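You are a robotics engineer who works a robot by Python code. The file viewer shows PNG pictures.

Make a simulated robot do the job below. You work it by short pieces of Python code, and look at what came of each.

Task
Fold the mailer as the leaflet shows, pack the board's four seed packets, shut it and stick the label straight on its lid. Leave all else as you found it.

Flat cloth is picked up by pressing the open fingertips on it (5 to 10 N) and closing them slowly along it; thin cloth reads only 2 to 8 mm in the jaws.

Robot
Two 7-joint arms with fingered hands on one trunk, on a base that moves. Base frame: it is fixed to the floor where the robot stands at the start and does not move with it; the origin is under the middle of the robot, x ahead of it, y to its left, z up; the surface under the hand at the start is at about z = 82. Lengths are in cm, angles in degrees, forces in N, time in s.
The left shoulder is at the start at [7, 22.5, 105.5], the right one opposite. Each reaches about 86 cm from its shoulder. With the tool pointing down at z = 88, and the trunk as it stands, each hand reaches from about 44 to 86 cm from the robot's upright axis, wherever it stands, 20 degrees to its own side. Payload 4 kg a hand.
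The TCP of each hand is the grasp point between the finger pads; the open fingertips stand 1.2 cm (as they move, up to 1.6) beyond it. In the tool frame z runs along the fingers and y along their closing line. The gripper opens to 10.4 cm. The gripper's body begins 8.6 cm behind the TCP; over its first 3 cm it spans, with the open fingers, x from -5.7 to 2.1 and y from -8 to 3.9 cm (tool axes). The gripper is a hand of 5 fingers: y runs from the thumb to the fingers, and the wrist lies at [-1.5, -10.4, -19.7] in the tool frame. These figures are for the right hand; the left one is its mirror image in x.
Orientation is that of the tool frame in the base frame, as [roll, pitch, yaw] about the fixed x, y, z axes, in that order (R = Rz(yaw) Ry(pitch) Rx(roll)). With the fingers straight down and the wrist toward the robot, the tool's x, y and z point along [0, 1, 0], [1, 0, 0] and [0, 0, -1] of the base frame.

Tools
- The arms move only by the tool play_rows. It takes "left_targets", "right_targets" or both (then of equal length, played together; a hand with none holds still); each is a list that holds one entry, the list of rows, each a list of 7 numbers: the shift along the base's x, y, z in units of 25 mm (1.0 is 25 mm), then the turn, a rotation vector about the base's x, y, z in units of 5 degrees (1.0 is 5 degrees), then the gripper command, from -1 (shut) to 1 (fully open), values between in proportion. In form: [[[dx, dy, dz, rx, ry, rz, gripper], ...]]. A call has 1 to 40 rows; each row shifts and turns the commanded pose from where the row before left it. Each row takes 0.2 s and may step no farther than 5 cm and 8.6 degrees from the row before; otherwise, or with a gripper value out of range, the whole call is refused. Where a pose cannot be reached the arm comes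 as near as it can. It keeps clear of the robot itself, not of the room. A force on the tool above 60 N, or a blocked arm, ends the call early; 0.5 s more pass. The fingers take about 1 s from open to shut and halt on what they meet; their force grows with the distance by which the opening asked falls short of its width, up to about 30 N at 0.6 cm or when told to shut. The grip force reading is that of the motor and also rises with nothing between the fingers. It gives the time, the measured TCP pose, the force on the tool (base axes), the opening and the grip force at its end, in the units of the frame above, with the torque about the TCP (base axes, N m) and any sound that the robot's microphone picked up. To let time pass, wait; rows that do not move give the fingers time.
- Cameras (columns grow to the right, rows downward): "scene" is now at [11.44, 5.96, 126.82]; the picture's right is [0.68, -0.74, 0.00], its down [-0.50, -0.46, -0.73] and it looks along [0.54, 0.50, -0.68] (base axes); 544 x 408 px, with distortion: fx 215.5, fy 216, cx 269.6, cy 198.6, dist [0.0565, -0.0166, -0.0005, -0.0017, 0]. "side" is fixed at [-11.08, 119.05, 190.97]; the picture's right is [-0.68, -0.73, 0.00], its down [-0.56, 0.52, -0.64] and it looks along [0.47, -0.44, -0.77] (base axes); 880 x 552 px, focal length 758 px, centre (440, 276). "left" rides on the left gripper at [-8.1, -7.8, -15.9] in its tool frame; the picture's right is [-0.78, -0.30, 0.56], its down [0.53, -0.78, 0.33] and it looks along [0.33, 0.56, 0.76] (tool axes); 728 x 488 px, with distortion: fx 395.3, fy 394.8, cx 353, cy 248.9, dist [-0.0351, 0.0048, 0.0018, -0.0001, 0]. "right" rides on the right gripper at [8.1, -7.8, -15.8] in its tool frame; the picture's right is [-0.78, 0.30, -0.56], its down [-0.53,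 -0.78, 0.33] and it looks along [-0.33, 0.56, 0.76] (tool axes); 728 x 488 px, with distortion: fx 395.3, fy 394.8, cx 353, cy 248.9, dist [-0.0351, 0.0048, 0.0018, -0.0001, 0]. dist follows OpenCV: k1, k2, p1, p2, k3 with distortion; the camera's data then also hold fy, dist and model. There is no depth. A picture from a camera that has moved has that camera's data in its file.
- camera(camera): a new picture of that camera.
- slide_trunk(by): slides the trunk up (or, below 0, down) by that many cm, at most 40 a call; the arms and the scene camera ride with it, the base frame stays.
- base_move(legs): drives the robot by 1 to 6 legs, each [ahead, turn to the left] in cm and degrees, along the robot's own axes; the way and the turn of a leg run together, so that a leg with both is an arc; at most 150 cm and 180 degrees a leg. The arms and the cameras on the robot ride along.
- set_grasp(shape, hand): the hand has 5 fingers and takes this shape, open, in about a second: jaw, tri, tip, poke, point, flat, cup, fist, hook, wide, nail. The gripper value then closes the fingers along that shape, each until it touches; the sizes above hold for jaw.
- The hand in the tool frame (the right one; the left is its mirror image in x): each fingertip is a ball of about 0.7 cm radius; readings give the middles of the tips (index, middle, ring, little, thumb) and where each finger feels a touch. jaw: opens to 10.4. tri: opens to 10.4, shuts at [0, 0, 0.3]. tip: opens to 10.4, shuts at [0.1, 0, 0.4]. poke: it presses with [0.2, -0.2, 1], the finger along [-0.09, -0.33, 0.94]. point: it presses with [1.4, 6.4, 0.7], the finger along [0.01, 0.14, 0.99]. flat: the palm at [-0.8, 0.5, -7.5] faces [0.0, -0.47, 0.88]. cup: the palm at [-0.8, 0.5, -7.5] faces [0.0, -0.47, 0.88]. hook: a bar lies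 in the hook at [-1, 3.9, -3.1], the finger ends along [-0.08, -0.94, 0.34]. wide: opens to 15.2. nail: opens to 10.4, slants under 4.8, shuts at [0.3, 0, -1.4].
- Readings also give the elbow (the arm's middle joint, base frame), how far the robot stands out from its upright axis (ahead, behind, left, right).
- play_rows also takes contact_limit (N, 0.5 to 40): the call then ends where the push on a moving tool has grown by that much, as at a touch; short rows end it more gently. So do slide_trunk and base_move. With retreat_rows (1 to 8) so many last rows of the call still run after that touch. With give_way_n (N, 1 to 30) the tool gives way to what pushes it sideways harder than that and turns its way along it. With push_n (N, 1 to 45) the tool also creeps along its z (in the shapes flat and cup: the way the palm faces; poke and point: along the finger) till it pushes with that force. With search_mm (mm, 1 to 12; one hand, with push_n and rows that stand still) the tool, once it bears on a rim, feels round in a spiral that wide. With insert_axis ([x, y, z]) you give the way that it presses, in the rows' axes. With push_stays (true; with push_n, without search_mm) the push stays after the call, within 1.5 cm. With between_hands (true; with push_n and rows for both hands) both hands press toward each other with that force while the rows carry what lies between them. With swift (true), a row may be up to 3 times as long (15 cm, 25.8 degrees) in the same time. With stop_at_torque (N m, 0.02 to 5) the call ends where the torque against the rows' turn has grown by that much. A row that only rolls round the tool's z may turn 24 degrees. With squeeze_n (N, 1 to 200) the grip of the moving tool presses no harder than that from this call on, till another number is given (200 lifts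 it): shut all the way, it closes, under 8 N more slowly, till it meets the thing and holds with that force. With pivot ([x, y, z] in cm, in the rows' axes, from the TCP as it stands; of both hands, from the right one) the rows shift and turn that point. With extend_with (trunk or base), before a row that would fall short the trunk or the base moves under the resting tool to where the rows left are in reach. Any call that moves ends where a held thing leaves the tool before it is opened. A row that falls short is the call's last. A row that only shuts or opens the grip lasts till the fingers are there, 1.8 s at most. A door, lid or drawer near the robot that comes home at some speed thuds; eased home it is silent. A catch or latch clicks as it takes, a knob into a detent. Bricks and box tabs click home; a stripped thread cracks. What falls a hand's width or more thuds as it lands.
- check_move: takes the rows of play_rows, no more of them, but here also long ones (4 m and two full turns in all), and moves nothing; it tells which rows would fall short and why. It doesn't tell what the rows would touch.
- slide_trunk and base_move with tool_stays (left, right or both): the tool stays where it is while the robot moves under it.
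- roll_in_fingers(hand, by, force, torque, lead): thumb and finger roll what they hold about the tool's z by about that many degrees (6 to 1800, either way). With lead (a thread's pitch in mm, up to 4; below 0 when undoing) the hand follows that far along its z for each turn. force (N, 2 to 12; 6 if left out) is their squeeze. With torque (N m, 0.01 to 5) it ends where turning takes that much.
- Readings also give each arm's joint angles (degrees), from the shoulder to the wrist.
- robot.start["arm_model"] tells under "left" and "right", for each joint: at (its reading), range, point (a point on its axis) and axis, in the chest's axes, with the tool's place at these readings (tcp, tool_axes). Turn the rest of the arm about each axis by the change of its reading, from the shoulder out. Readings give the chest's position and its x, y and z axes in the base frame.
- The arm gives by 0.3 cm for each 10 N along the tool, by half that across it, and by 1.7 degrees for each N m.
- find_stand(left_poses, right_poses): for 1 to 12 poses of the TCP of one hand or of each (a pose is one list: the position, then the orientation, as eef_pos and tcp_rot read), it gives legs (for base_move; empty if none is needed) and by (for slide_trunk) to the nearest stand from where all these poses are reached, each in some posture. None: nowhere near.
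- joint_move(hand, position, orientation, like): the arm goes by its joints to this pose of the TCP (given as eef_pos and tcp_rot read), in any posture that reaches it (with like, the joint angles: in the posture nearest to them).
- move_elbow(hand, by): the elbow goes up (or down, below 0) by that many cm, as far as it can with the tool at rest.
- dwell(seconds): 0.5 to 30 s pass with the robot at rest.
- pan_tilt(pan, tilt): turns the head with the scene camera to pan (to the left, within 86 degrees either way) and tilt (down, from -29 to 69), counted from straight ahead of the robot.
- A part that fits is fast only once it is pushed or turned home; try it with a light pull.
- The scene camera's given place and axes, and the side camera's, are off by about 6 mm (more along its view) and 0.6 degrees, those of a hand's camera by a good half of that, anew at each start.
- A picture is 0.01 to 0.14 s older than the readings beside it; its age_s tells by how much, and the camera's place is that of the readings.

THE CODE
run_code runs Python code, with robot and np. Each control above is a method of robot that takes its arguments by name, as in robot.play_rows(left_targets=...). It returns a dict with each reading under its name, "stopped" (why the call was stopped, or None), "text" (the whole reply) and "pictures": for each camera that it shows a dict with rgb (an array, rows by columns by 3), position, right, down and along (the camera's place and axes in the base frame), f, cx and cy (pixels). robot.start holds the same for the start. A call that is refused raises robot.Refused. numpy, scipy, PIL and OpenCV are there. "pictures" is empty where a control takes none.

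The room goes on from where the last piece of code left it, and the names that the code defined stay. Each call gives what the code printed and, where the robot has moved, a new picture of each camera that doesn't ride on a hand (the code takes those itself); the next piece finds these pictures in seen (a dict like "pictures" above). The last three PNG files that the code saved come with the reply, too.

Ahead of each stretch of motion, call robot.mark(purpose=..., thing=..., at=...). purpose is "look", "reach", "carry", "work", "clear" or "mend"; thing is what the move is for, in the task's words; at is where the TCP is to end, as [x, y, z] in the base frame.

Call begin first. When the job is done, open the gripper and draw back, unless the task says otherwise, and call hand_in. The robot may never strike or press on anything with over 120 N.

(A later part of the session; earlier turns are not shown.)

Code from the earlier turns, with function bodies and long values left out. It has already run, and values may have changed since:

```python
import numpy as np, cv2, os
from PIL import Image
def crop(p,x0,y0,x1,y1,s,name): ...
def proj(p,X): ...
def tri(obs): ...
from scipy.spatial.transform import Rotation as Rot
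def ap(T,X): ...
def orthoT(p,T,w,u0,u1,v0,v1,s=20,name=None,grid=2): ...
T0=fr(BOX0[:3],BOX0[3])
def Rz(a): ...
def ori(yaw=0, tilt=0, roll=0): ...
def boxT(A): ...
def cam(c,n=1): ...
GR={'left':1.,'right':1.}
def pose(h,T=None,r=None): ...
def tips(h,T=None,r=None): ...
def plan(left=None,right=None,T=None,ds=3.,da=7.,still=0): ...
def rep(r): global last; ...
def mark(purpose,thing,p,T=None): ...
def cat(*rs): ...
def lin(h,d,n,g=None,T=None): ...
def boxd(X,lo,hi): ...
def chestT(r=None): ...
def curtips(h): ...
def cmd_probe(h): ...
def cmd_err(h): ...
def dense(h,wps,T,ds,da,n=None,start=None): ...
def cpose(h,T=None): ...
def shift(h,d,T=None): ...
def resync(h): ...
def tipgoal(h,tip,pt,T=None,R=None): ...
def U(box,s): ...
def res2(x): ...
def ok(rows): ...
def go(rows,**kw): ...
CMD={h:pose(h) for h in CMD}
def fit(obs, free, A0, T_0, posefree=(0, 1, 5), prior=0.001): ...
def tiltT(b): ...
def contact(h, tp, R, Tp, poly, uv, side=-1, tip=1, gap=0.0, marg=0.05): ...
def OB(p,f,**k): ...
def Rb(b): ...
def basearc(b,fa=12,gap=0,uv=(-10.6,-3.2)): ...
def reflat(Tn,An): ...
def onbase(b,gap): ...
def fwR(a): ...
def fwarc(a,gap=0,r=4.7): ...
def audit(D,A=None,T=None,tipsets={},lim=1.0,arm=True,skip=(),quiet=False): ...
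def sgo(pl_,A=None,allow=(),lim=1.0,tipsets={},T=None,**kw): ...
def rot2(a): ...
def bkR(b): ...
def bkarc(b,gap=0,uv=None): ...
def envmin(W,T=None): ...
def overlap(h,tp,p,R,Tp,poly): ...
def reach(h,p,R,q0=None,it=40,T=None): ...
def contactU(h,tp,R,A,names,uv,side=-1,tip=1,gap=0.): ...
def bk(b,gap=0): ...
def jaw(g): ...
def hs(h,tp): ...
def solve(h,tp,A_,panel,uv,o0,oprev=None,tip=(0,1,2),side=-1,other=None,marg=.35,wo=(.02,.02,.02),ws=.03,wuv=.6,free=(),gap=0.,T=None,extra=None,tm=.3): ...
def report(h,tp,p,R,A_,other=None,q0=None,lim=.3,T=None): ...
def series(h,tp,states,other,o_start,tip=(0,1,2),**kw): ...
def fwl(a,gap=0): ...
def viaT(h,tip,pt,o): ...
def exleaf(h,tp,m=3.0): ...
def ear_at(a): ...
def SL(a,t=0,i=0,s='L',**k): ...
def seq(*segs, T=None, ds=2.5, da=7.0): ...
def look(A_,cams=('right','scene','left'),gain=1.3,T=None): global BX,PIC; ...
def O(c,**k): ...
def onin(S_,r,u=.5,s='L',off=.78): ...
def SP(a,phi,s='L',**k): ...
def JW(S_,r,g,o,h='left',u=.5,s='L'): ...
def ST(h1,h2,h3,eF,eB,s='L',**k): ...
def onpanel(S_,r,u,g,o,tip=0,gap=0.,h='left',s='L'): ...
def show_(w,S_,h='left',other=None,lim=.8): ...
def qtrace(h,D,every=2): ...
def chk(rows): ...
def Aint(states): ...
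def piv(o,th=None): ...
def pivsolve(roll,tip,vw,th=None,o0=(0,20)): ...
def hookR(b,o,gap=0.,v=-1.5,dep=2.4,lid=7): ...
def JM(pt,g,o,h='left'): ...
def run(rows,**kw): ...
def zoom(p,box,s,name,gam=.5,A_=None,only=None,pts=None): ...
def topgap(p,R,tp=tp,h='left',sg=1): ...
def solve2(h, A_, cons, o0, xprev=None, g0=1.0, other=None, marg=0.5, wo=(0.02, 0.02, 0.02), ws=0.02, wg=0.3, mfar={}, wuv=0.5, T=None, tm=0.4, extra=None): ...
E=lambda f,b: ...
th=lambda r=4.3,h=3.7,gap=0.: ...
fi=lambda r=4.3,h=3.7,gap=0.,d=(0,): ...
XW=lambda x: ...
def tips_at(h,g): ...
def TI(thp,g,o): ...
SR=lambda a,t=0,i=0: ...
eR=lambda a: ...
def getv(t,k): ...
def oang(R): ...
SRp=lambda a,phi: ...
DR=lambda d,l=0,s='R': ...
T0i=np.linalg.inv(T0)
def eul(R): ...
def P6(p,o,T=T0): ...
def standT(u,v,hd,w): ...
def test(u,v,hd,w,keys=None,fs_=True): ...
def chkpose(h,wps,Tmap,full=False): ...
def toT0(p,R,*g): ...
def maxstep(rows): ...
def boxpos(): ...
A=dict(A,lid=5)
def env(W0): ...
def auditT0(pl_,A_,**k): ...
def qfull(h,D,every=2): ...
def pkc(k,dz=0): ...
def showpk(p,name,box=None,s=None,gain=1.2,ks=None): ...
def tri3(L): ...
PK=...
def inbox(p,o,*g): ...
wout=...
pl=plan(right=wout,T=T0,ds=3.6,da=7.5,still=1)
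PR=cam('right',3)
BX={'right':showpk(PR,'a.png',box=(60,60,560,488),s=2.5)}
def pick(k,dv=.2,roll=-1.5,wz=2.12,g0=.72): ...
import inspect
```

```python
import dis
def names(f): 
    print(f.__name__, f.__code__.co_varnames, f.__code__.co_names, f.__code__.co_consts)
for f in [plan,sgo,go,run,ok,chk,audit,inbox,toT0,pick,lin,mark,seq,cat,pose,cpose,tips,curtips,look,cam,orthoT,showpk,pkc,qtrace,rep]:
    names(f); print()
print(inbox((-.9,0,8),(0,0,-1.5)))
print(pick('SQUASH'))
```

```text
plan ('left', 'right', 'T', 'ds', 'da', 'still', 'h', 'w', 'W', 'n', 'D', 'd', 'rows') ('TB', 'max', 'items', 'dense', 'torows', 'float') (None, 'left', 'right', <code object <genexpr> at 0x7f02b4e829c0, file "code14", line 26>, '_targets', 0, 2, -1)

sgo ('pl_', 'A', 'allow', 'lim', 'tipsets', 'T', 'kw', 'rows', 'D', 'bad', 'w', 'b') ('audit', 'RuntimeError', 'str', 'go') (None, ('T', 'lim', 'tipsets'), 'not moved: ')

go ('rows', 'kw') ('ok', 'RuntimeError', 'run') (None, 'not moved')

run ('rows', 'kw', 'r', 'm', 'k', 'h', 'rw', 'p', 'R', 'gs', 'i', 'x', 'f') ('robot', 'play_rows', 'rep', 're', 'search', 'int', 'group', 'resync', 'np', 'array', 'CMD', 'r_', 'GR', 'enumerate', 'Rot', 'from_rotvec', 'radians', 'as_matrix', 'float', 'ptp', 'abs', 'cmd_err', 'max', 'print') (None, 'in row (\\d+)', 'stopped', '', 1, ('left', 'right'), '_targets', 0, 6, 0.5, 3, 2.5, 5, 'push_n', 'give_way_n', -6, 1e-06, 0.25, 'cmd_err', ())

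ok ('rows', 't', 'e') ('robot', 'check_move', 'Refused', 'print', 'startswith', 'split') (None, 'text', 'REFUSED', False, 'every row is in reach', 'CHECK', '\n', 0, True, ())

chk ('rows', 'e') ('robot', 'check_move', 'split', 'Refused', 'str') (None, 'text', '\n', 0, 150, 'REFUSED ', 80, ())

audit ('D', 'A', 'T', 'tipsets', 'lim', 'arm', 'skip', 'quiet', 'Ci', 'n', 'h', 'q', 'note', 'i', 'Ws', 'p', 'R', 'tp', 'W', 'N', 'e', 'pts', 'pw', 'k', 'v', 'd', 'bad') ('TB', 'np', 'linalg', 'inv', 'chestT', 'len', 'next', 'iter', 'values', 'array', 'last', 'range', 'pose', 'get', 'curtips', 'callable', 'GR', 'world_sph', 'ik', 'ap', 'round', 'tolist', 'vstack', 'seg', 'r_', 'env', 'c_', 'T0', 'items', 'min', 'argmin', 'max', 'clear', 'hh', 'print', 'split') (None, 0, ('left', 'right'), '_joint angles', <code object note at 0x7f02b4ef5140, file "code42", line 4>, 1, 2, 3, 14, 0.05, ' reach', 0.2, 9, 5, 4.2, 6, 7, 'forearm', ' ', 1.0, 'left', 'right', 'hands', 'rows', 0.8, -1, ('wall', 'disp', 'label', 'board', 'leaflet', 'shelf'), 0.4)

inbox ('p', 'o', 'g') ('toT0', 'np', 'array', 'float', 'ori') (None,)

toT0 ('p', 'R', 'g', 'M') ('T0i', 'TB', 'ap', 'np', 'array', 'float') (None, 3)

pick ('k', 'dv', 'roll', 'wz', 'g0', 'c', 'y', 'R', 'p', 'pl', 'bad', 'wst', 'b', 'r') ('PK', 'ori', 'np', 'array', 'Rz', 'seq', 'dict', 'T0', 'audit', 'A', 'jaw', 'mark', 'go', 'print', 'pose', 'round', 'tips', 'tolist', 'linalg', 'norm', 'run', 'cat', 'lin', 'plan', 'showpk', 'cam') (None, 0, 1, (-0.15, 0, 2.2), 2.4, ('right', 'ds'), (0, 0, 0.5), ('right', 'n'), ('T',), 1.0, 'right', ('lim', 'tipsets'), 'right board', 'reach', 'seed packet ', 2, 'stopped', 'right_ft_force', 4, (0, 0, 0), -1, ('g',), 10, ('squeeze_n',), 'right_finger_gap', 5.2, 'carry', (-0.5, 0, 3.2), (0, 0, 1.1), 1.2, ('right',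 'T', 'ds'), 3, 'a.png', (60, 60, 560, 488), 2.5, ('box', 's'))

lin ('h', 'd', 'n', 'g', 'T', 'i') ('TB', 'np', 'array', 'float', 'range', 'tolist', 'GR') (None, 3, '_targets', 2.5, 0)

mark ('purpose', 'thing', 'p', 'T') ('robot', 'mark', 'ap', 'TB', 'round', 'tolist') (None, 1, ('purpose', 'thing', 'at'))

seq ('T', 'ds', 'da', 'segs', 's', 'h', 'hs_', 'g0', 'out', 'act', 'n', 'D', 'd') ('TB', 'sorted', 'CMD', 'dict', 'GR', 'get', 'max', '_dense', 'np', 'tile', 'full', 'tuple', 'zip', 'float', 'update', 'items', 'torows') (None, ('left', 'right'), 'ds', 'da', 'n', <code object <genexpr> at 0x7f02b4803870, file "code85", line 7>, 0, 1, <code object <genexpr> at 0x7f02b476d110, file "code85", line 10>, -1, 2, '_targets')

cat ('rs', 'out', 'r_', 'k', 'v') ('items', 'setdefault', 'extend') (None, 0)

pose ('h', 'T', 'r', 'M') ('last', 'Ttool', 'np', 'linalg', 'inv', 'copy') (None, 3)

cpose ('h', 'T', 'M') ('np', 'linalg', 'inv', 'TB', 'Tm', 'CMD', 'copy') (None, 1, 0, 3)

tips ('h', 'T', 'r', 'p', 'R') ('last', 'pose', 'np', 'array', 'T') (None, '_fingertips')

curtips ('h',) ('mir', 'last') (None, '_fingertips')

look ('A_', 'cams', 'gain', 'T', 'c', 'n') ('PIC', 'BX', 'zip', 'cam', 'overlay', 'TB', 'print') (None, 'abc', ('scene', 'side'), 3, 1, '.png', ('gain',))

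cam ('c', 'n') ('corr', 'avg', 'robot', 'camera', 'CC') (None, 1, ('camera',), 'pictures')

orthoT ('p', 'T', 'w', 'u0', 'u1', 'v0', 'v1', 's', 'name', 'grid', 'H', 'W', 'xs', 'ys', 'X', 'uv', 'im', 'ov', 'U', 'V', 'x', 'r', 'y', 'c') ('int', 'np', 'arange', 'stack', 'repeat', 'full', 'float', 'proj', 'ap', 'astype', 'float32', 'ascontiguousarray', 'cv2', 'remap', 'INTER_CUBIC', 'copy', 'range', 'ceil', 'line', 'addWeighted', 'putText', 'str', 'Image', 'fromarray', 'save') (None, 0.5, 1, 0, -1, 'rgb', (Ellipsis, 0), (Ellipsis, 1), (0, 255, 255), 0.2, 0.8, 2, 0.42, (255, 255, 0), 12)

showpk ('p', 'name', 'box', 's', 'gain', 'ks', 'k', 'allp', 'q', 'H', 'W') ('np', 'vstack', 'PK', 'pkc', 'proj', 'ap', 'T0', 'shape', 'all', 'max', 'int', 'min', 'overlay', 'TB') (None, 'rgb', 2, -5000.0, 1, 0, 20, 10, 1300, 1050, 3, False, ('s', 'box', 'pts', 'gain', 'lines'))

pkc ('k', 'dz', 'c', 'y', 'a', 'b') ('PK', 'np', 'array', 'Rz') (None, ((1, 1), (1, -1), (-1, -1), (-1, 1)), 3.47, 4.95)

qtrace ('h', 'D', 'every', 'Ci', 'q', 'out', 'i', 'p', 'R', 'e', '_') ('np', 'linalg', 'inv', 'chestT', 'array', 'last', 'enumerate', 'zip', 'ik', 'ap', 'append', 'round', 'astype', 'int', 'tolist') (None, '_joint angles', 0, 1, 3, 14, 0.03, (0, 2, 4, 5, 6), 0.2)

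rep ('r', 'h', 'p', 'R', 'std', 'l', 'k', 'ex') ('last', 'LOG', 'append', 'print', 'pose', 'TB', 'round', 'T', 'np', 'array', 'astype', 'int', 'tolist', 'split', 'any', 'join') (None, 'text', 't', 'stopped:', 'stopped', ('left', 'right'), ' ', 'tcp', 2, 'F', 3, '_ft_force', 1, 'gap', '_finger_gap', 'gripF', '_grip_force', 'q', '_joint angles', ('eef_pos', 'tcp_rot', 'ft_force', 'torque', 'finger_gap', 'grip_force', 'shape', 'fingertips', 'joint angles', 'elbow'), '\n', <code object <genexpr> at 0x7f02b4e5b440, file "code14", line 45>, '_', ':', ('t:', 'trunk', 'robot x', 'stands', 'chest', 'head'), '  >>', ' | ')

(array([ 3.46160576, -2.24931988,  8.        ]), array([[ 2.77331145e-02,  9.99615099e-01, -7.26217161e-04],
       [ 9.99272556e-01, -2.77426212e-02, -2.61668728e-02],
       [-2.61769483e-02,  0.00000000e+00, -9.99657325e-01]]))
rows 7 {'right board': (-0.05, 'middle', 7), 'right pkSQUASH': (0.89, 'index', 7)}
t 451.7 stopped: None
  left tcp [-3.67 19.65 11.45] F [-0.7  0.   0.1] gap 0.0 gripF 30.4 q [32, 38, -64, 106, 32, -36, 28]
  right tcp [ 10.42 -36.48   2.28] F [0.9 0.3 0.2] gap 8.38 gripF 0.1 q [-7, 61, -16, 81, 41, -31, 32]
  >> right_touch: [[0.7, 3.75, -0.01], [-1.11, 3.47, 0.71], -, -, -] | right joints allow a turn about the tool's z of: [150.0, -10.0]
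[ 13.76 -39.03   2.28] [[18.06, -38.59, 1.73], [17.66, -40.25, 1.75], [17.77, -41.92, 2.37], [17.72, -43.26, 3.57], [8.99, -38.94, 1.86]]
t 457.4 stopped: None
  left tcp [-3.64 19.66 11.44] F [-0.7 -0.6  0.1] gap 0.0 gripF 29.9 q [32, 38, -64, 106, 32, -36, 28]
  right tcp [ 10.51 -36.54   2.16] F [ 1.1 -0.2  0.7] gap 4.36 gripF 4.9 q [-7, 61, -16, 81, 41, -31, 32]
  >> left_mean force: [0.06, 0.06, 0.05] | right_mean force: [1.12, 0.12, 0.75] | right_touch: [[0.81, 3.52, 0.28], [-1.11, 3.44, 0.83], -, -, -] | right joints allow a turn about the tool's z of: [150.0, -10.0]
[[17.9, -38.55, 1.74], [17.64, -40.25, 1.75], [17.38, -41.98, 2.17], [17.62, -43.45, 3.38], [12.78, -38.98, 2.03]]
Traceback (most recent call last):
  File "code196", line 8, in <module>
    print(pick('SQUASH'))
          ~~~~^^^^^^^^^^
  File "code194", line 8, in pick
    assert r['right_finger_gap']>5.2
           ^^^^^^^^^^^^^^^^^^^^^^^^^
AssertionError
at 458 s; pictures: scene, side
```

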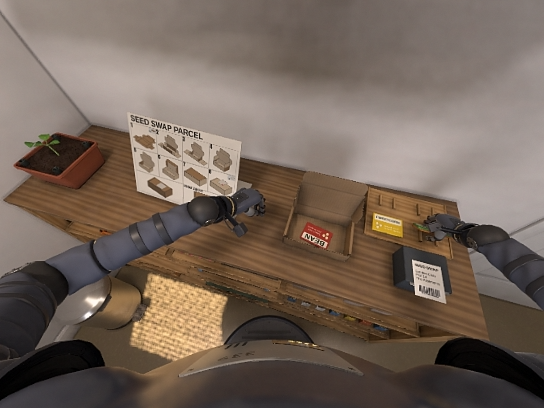

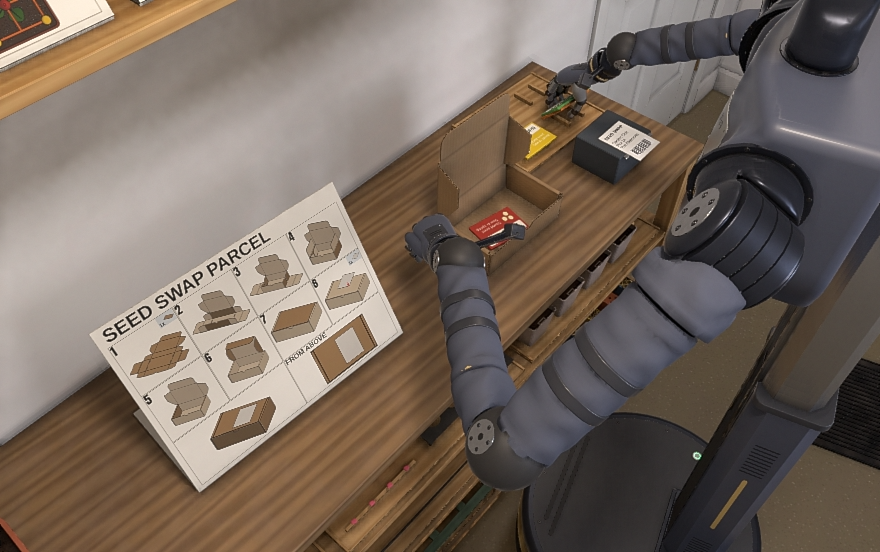

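```python
pr=cam('right',2); ps=cam('side',2); pc=cam('scene',2)
Image.fromarray(pr['rgb']).resize((1456,976),Image.LANCZOS).save('a.png')
crop(ps,500,50,680,190,7,'b.png')
crop(pc,350,170,480,290,8,'c.png')
print(last['text'])
print(GR, CMD['right'])
```

```text
t: 457.4
left_eef_pos: [52.16, 59.48, 93.57]
left_tcp_rot: [165.2, 9.9, 70.3]
left_ft_force: [-0.7, -0.6, 0.1]
left_mean force: [0.06, 0.06, 0.05]
left_torque: [-0.04, -0.02, 0.01]
left_finger_gap: 0.0
left_grip_force: 29.9
left_shape: jaw
left_fingertips: [[-0.62, -0.08, 0.33], [1.05, 0.51, 0.37], [2.8, 0.3, -0.04], [4.32, 0.69, -1.13], [0.29, 0.2, -0.13]]
left_joint angles: [31.6, 38.1, -63.8, 105.8, 32.2, -35.7, 28.4]
left_elbow: [13.5, 85.76, 112.39]
right_eef_pos: [70.08, 4.37, 84.29]
right_tcp_rot: [-179.6, 1.2, 94.0]
right_ft_force: [1.1, -0.1, 0.7]
right_mean force: [1.12, 0.12, 0.75]
right_torque: [0.0, -0.08, 0.02]
right_finger_gap: 4.36
right_grip_force: 4.9
right_shape: jaw
right_fingertips: [[0.65, 4.04, 0.38], [-1.05, 3.82, 0.41], [-2.8, 3.61, 0.02], [-4.29, 3.87, -1.16], [0.08, -1.07, 0.14]]
right_touch: [[0.81, 3.52, 0.28], [-1.11, 3.44, 0.83], -, -, -]
right_joint angles: [-6.7, 60.8, -16.2, 80.7, 40.7, -31.4, 31.9]
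right_elbow: [33.29, -5.91, 118.18]
right joints allow a turn about the tool's z of: [150.0, -10.0]
trunk travel left (down, up): [-84.3, 9.7]
robot x, y, heading: [8.24, 39.26, 21.4]
stands out: [53.5, 27.0, 49.0, 61.6]
chest position: [8.32, 39.35, 134.98]
chest axes: [[0.9307, 0.3657, -0.0003], [-0.3657, 0.9307, 0.0001], [0.0003, 0.0, 1.0]]
head pan, tilt: [0.0, 55.9]
{'left': -1.0, 'right': -1.0} (array([70.03474371,  4.40554107, 84.25      ]), array([[-6.06606603e-02,  9.98157183e-01,  1.58845529e-03],
       [ 9.97815139e-01,  6.06814543e-02, -2.61287090e-02],
       [-2.61769483e-02, -4.66897466e-16, -9.99657325e-01]]))
at 464 s; pictures: a.png, b.png, c.png
```

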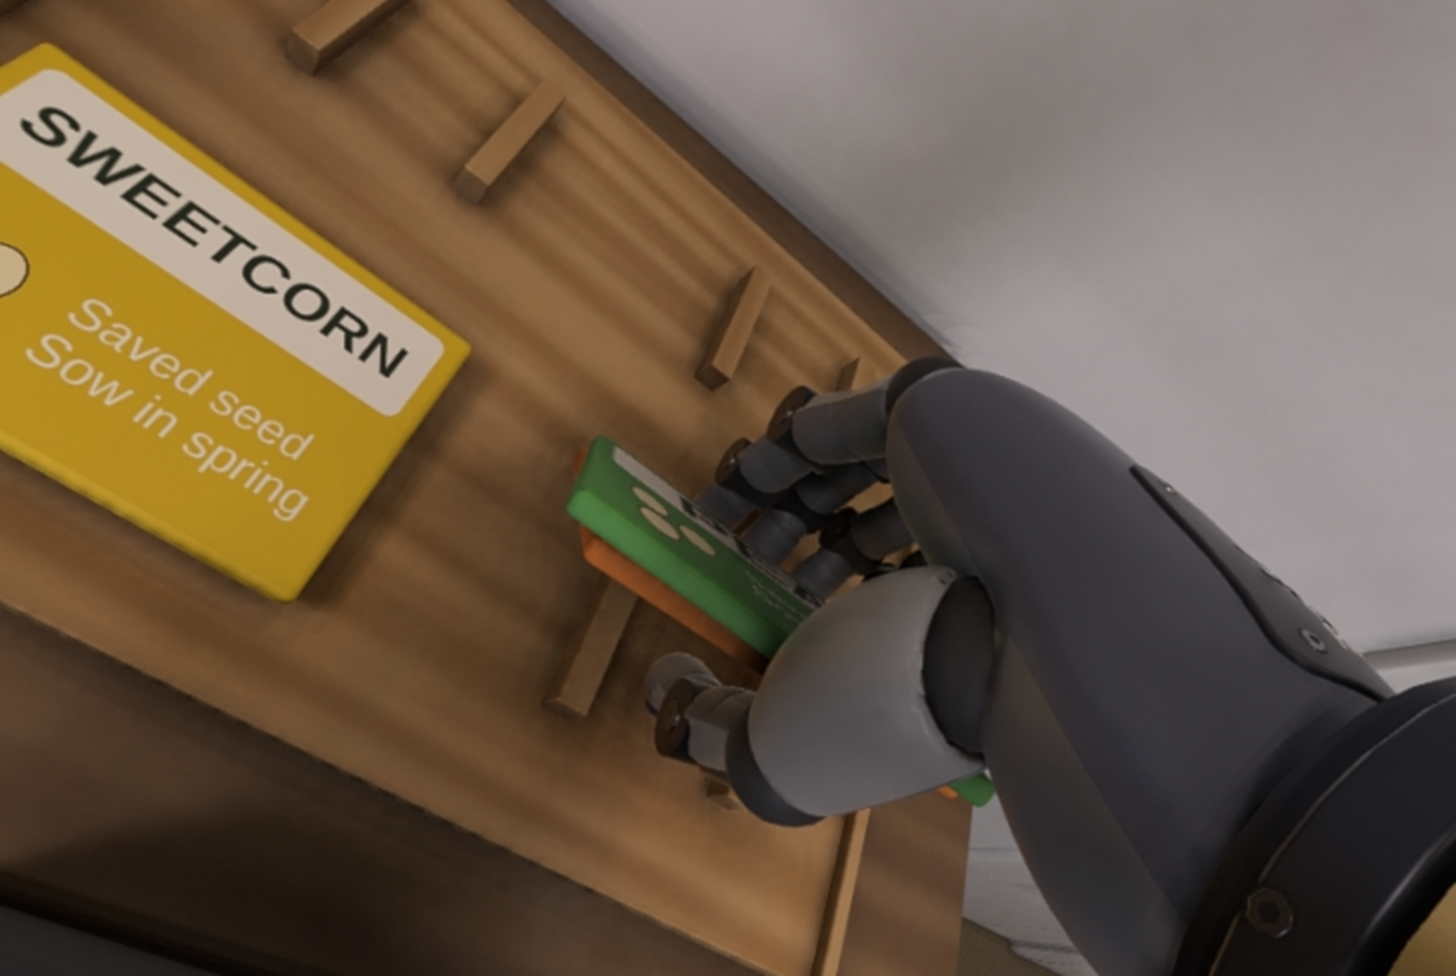

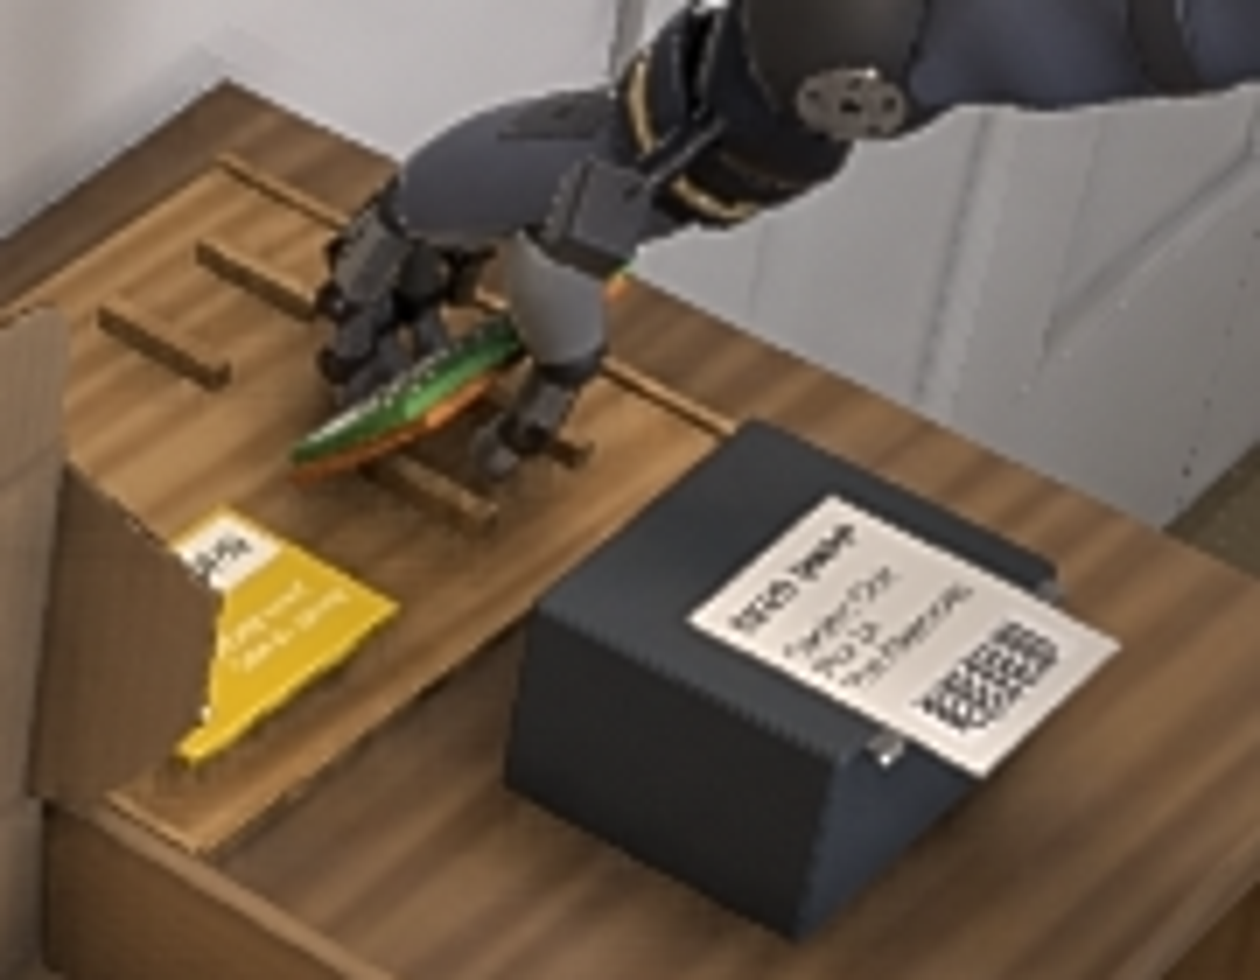

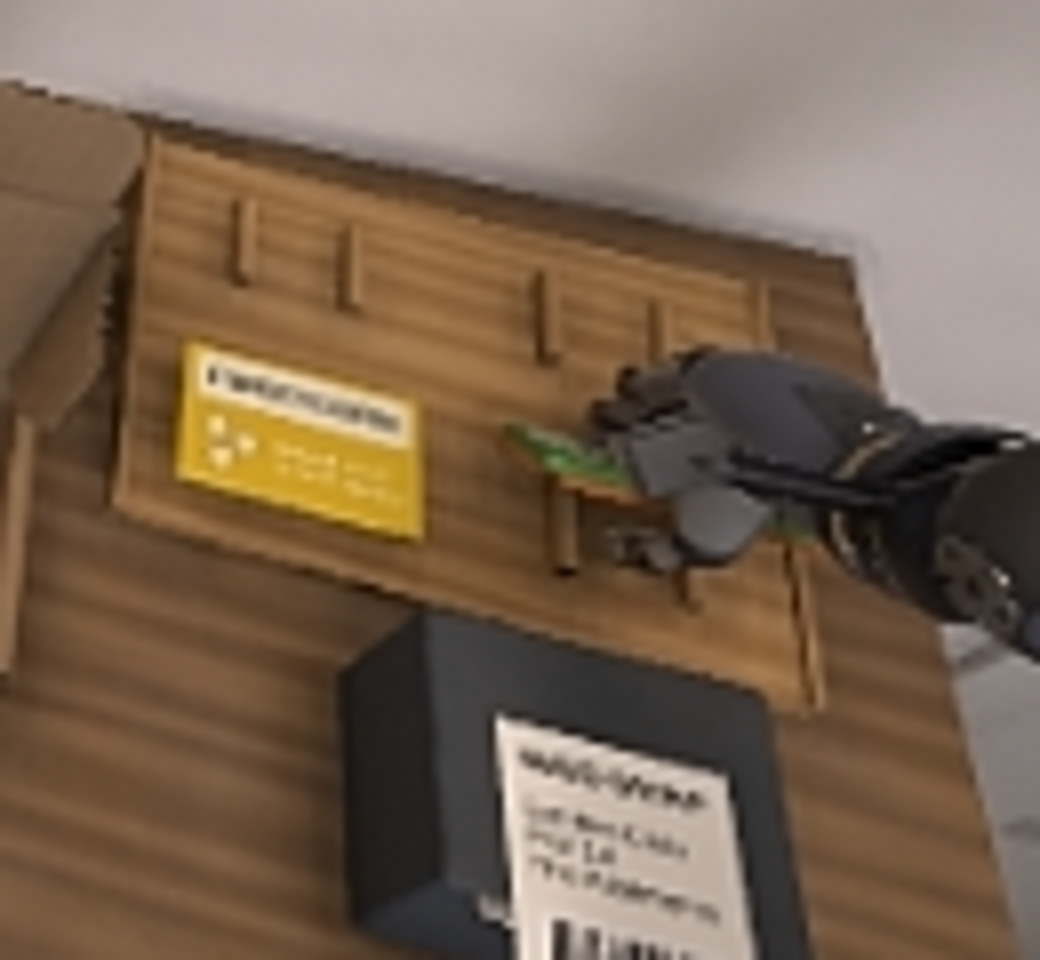

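```python
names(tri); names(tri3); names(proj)
def P_r(x,y): return (pr,(x/2-.25,y/2-.25))
def P_s(x,y): return (ps,(500+(x+.5)/7-.5,50+(y+.5)/7-.5))
def P_c(x,y): return (pc,(350+(x+.5)/8-.5,170+(y+.5)/8-.5))
T0inv=np.linalg.inv(T0)
for nm,obs in [('pea near-left',[P_r(572,497),P_s(400,405),P_c(548,455)]),('pea far-left',[P_r(598,437),P_s(292,460),P_c(505,425)]),('pea near-right',[P_r(992,795),P_s(632,268),P_c(812,532)]),('corn far-right',[P_r(470,347),P_s(228,508),P_c(422,398)]),('corn near-right',[P_r(290,595),P_s(398,603),P_c(422,537)]),('riser near end',[P_r(568,700),P_s(490,510),P_c(567,565)])]:
    o=tri(obs)
    X=o[0] if isinstance(o,tuple) else o
    print(nm,np.round(ap(T0inv,X),2), o[1:] if isinstance(o,tuple) else '')
print(np.round(pose('right',T0)[0],2), np.round(tips('right',T0),2).tolist())
crop(pr,260,180,520,430,5,'a.png')
for g in [1,.8,.6,.4,.2,0,-.4,-1]: print(g,np.round(jaw(g),2).tolist())
```

```text
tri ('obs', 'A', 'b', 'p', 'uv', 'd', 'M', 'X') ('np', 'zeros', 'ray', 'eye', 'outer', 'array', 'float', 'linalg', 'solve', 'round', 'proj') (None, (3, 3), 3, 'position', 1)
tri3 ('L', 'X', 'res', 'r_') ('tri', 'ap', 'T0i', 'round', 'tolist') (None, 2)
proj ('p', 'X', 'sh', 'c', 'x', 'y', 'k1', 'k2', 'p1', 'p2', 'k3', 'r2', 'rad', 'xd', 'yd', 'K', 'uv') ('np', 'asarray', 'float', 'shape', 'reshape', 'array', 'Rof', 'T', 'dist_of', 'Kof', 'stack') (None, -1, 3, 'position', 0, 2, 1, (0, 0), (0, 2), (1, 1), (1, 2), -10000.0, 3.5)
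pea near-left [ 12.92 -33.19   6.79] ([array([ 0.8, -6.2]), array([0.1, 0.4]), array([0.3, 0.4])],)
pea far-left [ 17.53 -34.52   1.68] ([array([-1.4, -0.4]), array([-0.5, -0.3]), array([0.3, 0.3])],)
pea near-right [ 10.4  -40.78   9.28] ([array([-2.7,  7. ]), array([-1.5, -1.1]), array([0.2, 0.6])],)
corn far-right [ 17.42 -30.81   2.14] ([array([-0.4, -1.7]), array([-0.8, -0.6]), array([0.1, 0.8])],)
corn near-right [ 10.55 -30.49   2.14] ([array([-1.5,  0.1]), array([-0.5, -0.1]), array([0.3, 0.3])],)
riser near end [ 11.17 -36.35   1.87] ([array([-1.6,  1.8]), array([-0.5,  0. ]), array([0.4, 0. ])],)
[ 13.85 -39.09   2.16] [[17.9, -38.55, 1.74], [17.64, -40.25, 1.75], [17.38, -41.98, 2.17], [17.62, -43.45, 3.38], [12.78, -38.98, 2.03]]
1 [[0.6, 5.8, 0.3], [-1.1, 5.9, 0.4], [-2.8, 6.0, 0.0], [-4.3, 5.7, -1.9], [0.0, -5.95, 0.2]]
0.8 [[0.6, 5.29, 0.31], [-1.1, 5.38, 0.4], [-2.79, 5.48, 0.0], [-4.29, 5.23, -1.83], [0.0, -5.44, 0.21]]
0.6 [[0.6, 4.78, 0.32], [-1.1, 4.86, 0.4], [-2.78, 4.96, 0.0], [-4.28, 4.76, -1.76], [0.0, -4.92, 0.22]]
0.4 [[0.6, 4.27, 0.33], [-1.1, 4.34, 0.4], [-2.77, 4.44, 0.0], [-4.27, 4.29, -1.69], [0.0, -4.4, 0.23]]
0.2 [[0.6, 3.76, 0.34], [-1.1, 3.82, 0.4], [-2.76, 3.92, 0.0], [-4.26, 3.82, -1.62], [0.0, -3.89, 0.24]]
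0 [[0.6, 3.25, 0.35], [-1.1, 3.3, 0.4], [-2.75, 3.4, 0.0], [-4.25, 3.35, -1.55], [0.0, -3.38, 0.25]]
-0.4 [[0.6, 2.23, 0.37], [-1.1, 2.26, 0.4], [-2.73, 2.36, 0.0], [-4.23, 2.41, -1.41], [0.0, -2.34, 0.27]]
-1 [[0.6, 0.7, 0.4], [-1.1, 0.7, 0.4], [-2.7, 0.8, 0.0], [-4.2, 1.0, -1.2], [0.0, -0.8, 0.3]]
at 464 s; pictures: a.png
```

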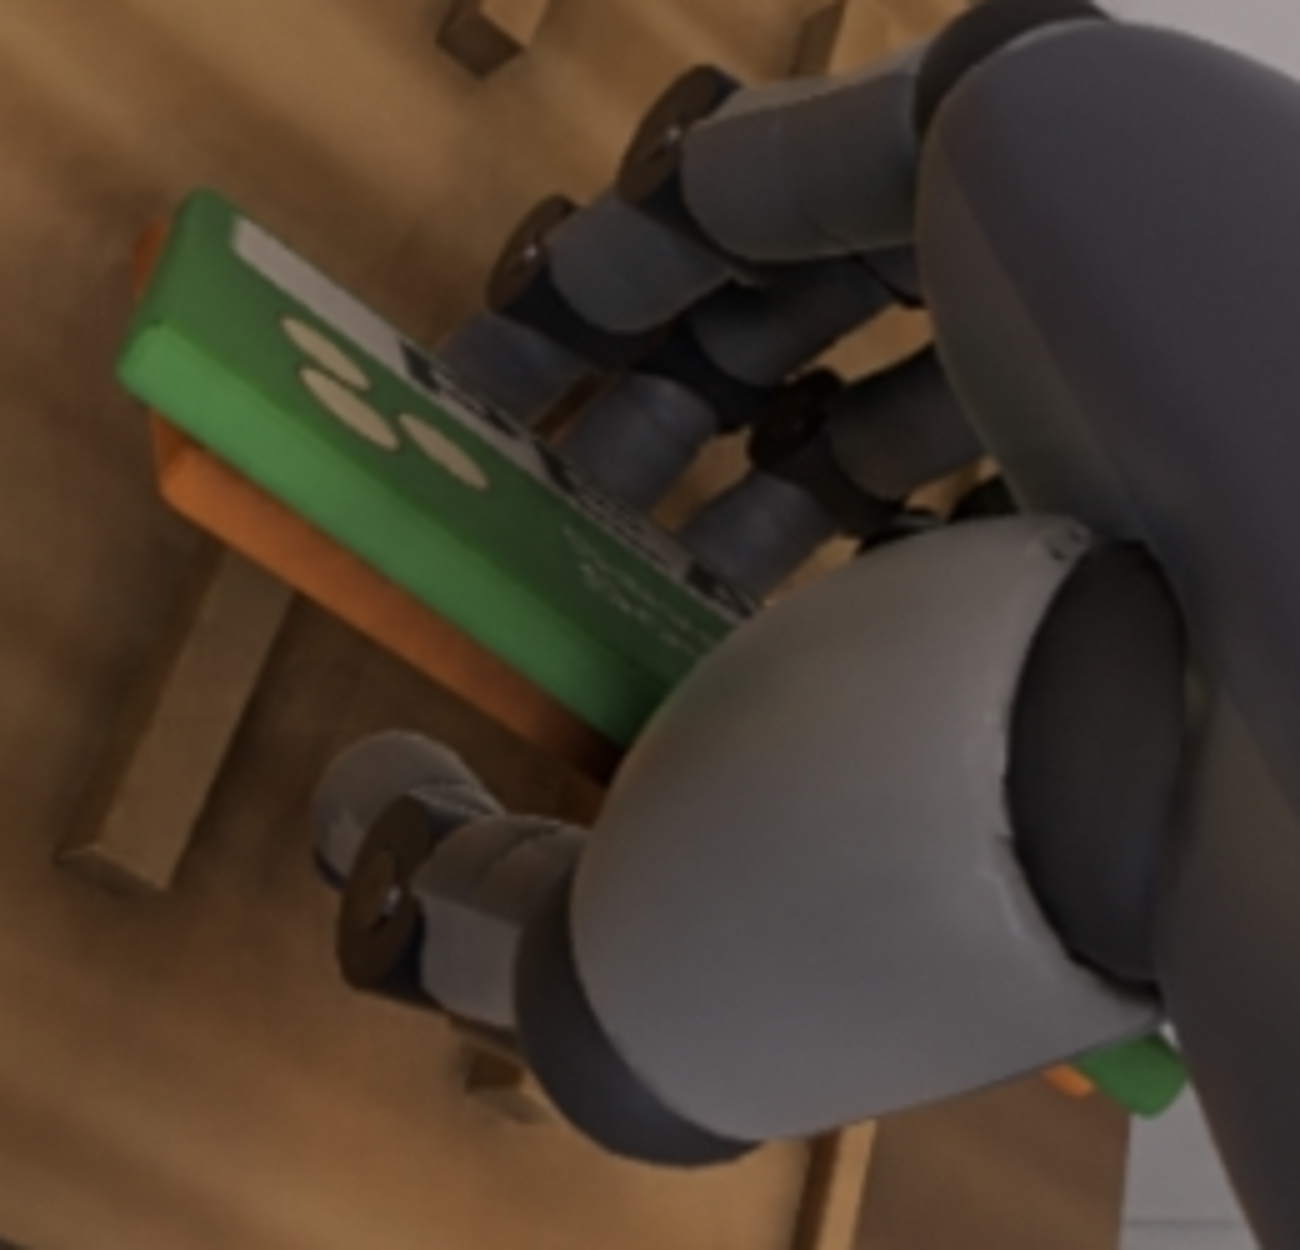

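```python
from scipy.optimize import least_squares
def P_r5(x,y): return (pr,(260+(x+.5)/5-.5,180+(y+.5)/5-.5))
hw,hl,ht=3.47,4.95,.28
def pk_pts(x,loc): 
    R=Rot.from_euler('xyz',x[3:6],degrees=True).as_matrix()
    return ap(T0,np.array(x[:3])+np.atleast_2d(loc)@R.T)
obsP=[((-hw,hl,ht),P_r5(152,318)),((-hw,hl,-ht),P_r5(112,375)),((hw,hl,ht),P_r5(200,185)),((-hw,-hl,ht),P_r5(1192,1065)),((-hw,-hl,-ht),P_r5(1155,1122)),
      ((-hw,hl,ht),P_s(392,398)),((hw,hl,ht),P_s(290,450)),((-hw,-hl,ht),P_s(630,262)),((-hw,hl,ht),P_c(548,450)),((hw,hl,ht),P_c(505,423)),((-hw,-hl,-ht),P_c(812,538))]
def res(x):
    r=[]
    for loc,(p,uv) in obsP:
        r+=list((proj(p,pk_pts(x,loc))[0]-np.array(uv))*(0.4 if p is pr else 1))
    a,b=proj(pr,pk_pts(x,[(hw,hl,ht),(hw,-hl,ht)])); q=np.array(P_r5(760,612)[1]); n=np.array([-(b-a)[1],(b-a)[0]]);n/=np.linalg.norm(n)
    r.append(.4*n@(q-a))
    return np.array(r)
s=least_squares(res,[14.5,-39,4.5,0,45,0]); xP=s.x
print(np.round(xP,2),np.round(s.fun,1))
for loc in [(-hw,hl,0),(hw,hl,0),(hw,-hl,0),(-hw,-hl,0)]: print(loc,np.round(ap(T0i,pk_pts(xP,loc))[0],2))
R=Rot.from_euler('xyz',xP[3:6],degrees=True).as_matrix()
p,Rt=pose('right',T0)
for t in last['right_touch'][:2] if not isinstance(last['right_touch'],str) else []:
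    w=p+Rt@np.array(t); print('touch',np.round(w,2),'in PEA frame',np.round(R.T@(w-xP[:3]),2))
for t in tips('right',T0): print('tip in PEA frame',np.round(R.T@(t-xP[:3]),2))
print('near edge in tool frame',[np.round(Rt.T@(ap(T0i,pk_pts(xP,(-hw,y,0)))[0]-p),2).tolist() for y in (4,2,0,-2,-4)])
print('far edge in tool frame',[np.round(Rt.T@(ap(T0i,pk_pts(xP,(hw,y,0)))[0]-p),2).tolist() for y in (4,2,0,-2,-4)])
print(last['right_touch'])
```

```text
[ 14.55 -38.85   4.38  -8.88  46.51 -15.03] [ 0.4 -0.8 -0.4 -0.2 -0.2 -0.2  0.1  0.4 -0.7  0.1  0.7  1.3 -1.   1.
 -1.3 -1.1  0.5  0.8  0.3  0.2  3.4  1.9  0.3]
(-3.47, 4.95, 0) [ 12.98 -33.37   6.37]
(3.47, 4.95, 0) [ 17.59 -34.6    1.33]
(3.47, -4.95, 0) [ 16.13 -44.34   2.38]
(-3.47, -4.95, 0) [ 11.51 -43.1    7.42]
touch [ 17.39 -38.38   1.84] in PEA frame [3.64 1.16 0.33]
touch [ 17.25 -40.31   1.33] in PEA frame [ 4.26 -0.71 -0.04]
tip in PEA frame [4.09 1.07 0.65]
tip in PEA frame [ 4.21 -0.63  0.52]
tip in PEA frame [ 4.04 -2.42  0.69]
tip in PEA frame [ 3.58 -3.97  1.74]
tip in PEA frame [ 0.55 -0.14 -2.89]
near edge in tool frame [[4.67, -1.17, -4.4], [2.69, -1.41, -4.57], [0.72, -1.66, -4.74], [-1.26, -1.9, -4.91], [-3.24, -2.15, -5.08]]
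far edge in tool frame [[3.66, 3.51, 0.63], [1.68, 3.27, 0.46], [-0.3, 3.02, 0.29], [-2.28, 2.77, 0.12], [-4.25, 2.53, -0.05]]
[[0.81, 3.52, 0.28], [-1.11, 3.44, 0.83], None, None, None]
at 464 s; pictures: none, as the robot has not moved
```

```python
mark('mend','seed packets PEA and SQUASH',pose('right',T0)[0],T0)
rows={'right_targets':[[[0,0,0,0,0,0,float(g)] for g in list(np.linspace(-.8,.8,10))+[.8,.8]]]}
r=run(rows)
print(np.round(tips('right',T0),2).tolist())
pr=cam('right',2); ps=cam('side',2); pc=cam('scene',2)
Image.fromarray(pr['rgb']).resize((1456,976),Image.LANCZOS).save('a.png')
crop(ps,500,50,680,190,7,'b.png')
crop(pc,350,170,480,290,8,'c.png')
```

```text
t 488.1 stopped: None
  left tcp [-3.65 19.66 11.44] F [-0.2  0.5 -0.6] gap 0.0 gripF 30.4 q [32, 38, -64, 106, 32, -36, 28]
  right tcp [ 10.46 -36.55   2.15] F [ 0.6 -0.6  0.3] gap 9.33 gripF 0.1 q [-7, 61, -16, 81, 41, -31, 32]
  >> left_mean force: [0.08, 0.02, 0.02] | right_mean force: [1.25, 0.09, 0.53] | right joints allow a turn about the tool's z of: [150.0, -10.0]
[[19.22, -38.67, 1.64], [19.06, -40.3, 1.71], [19.19, -42.04, 2.13], [18.81, -43.38, 3.73], [8.31, -38.85, 1.93]]
at 488 s; pictures: scene, side, a.png, b.png, c.png
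```

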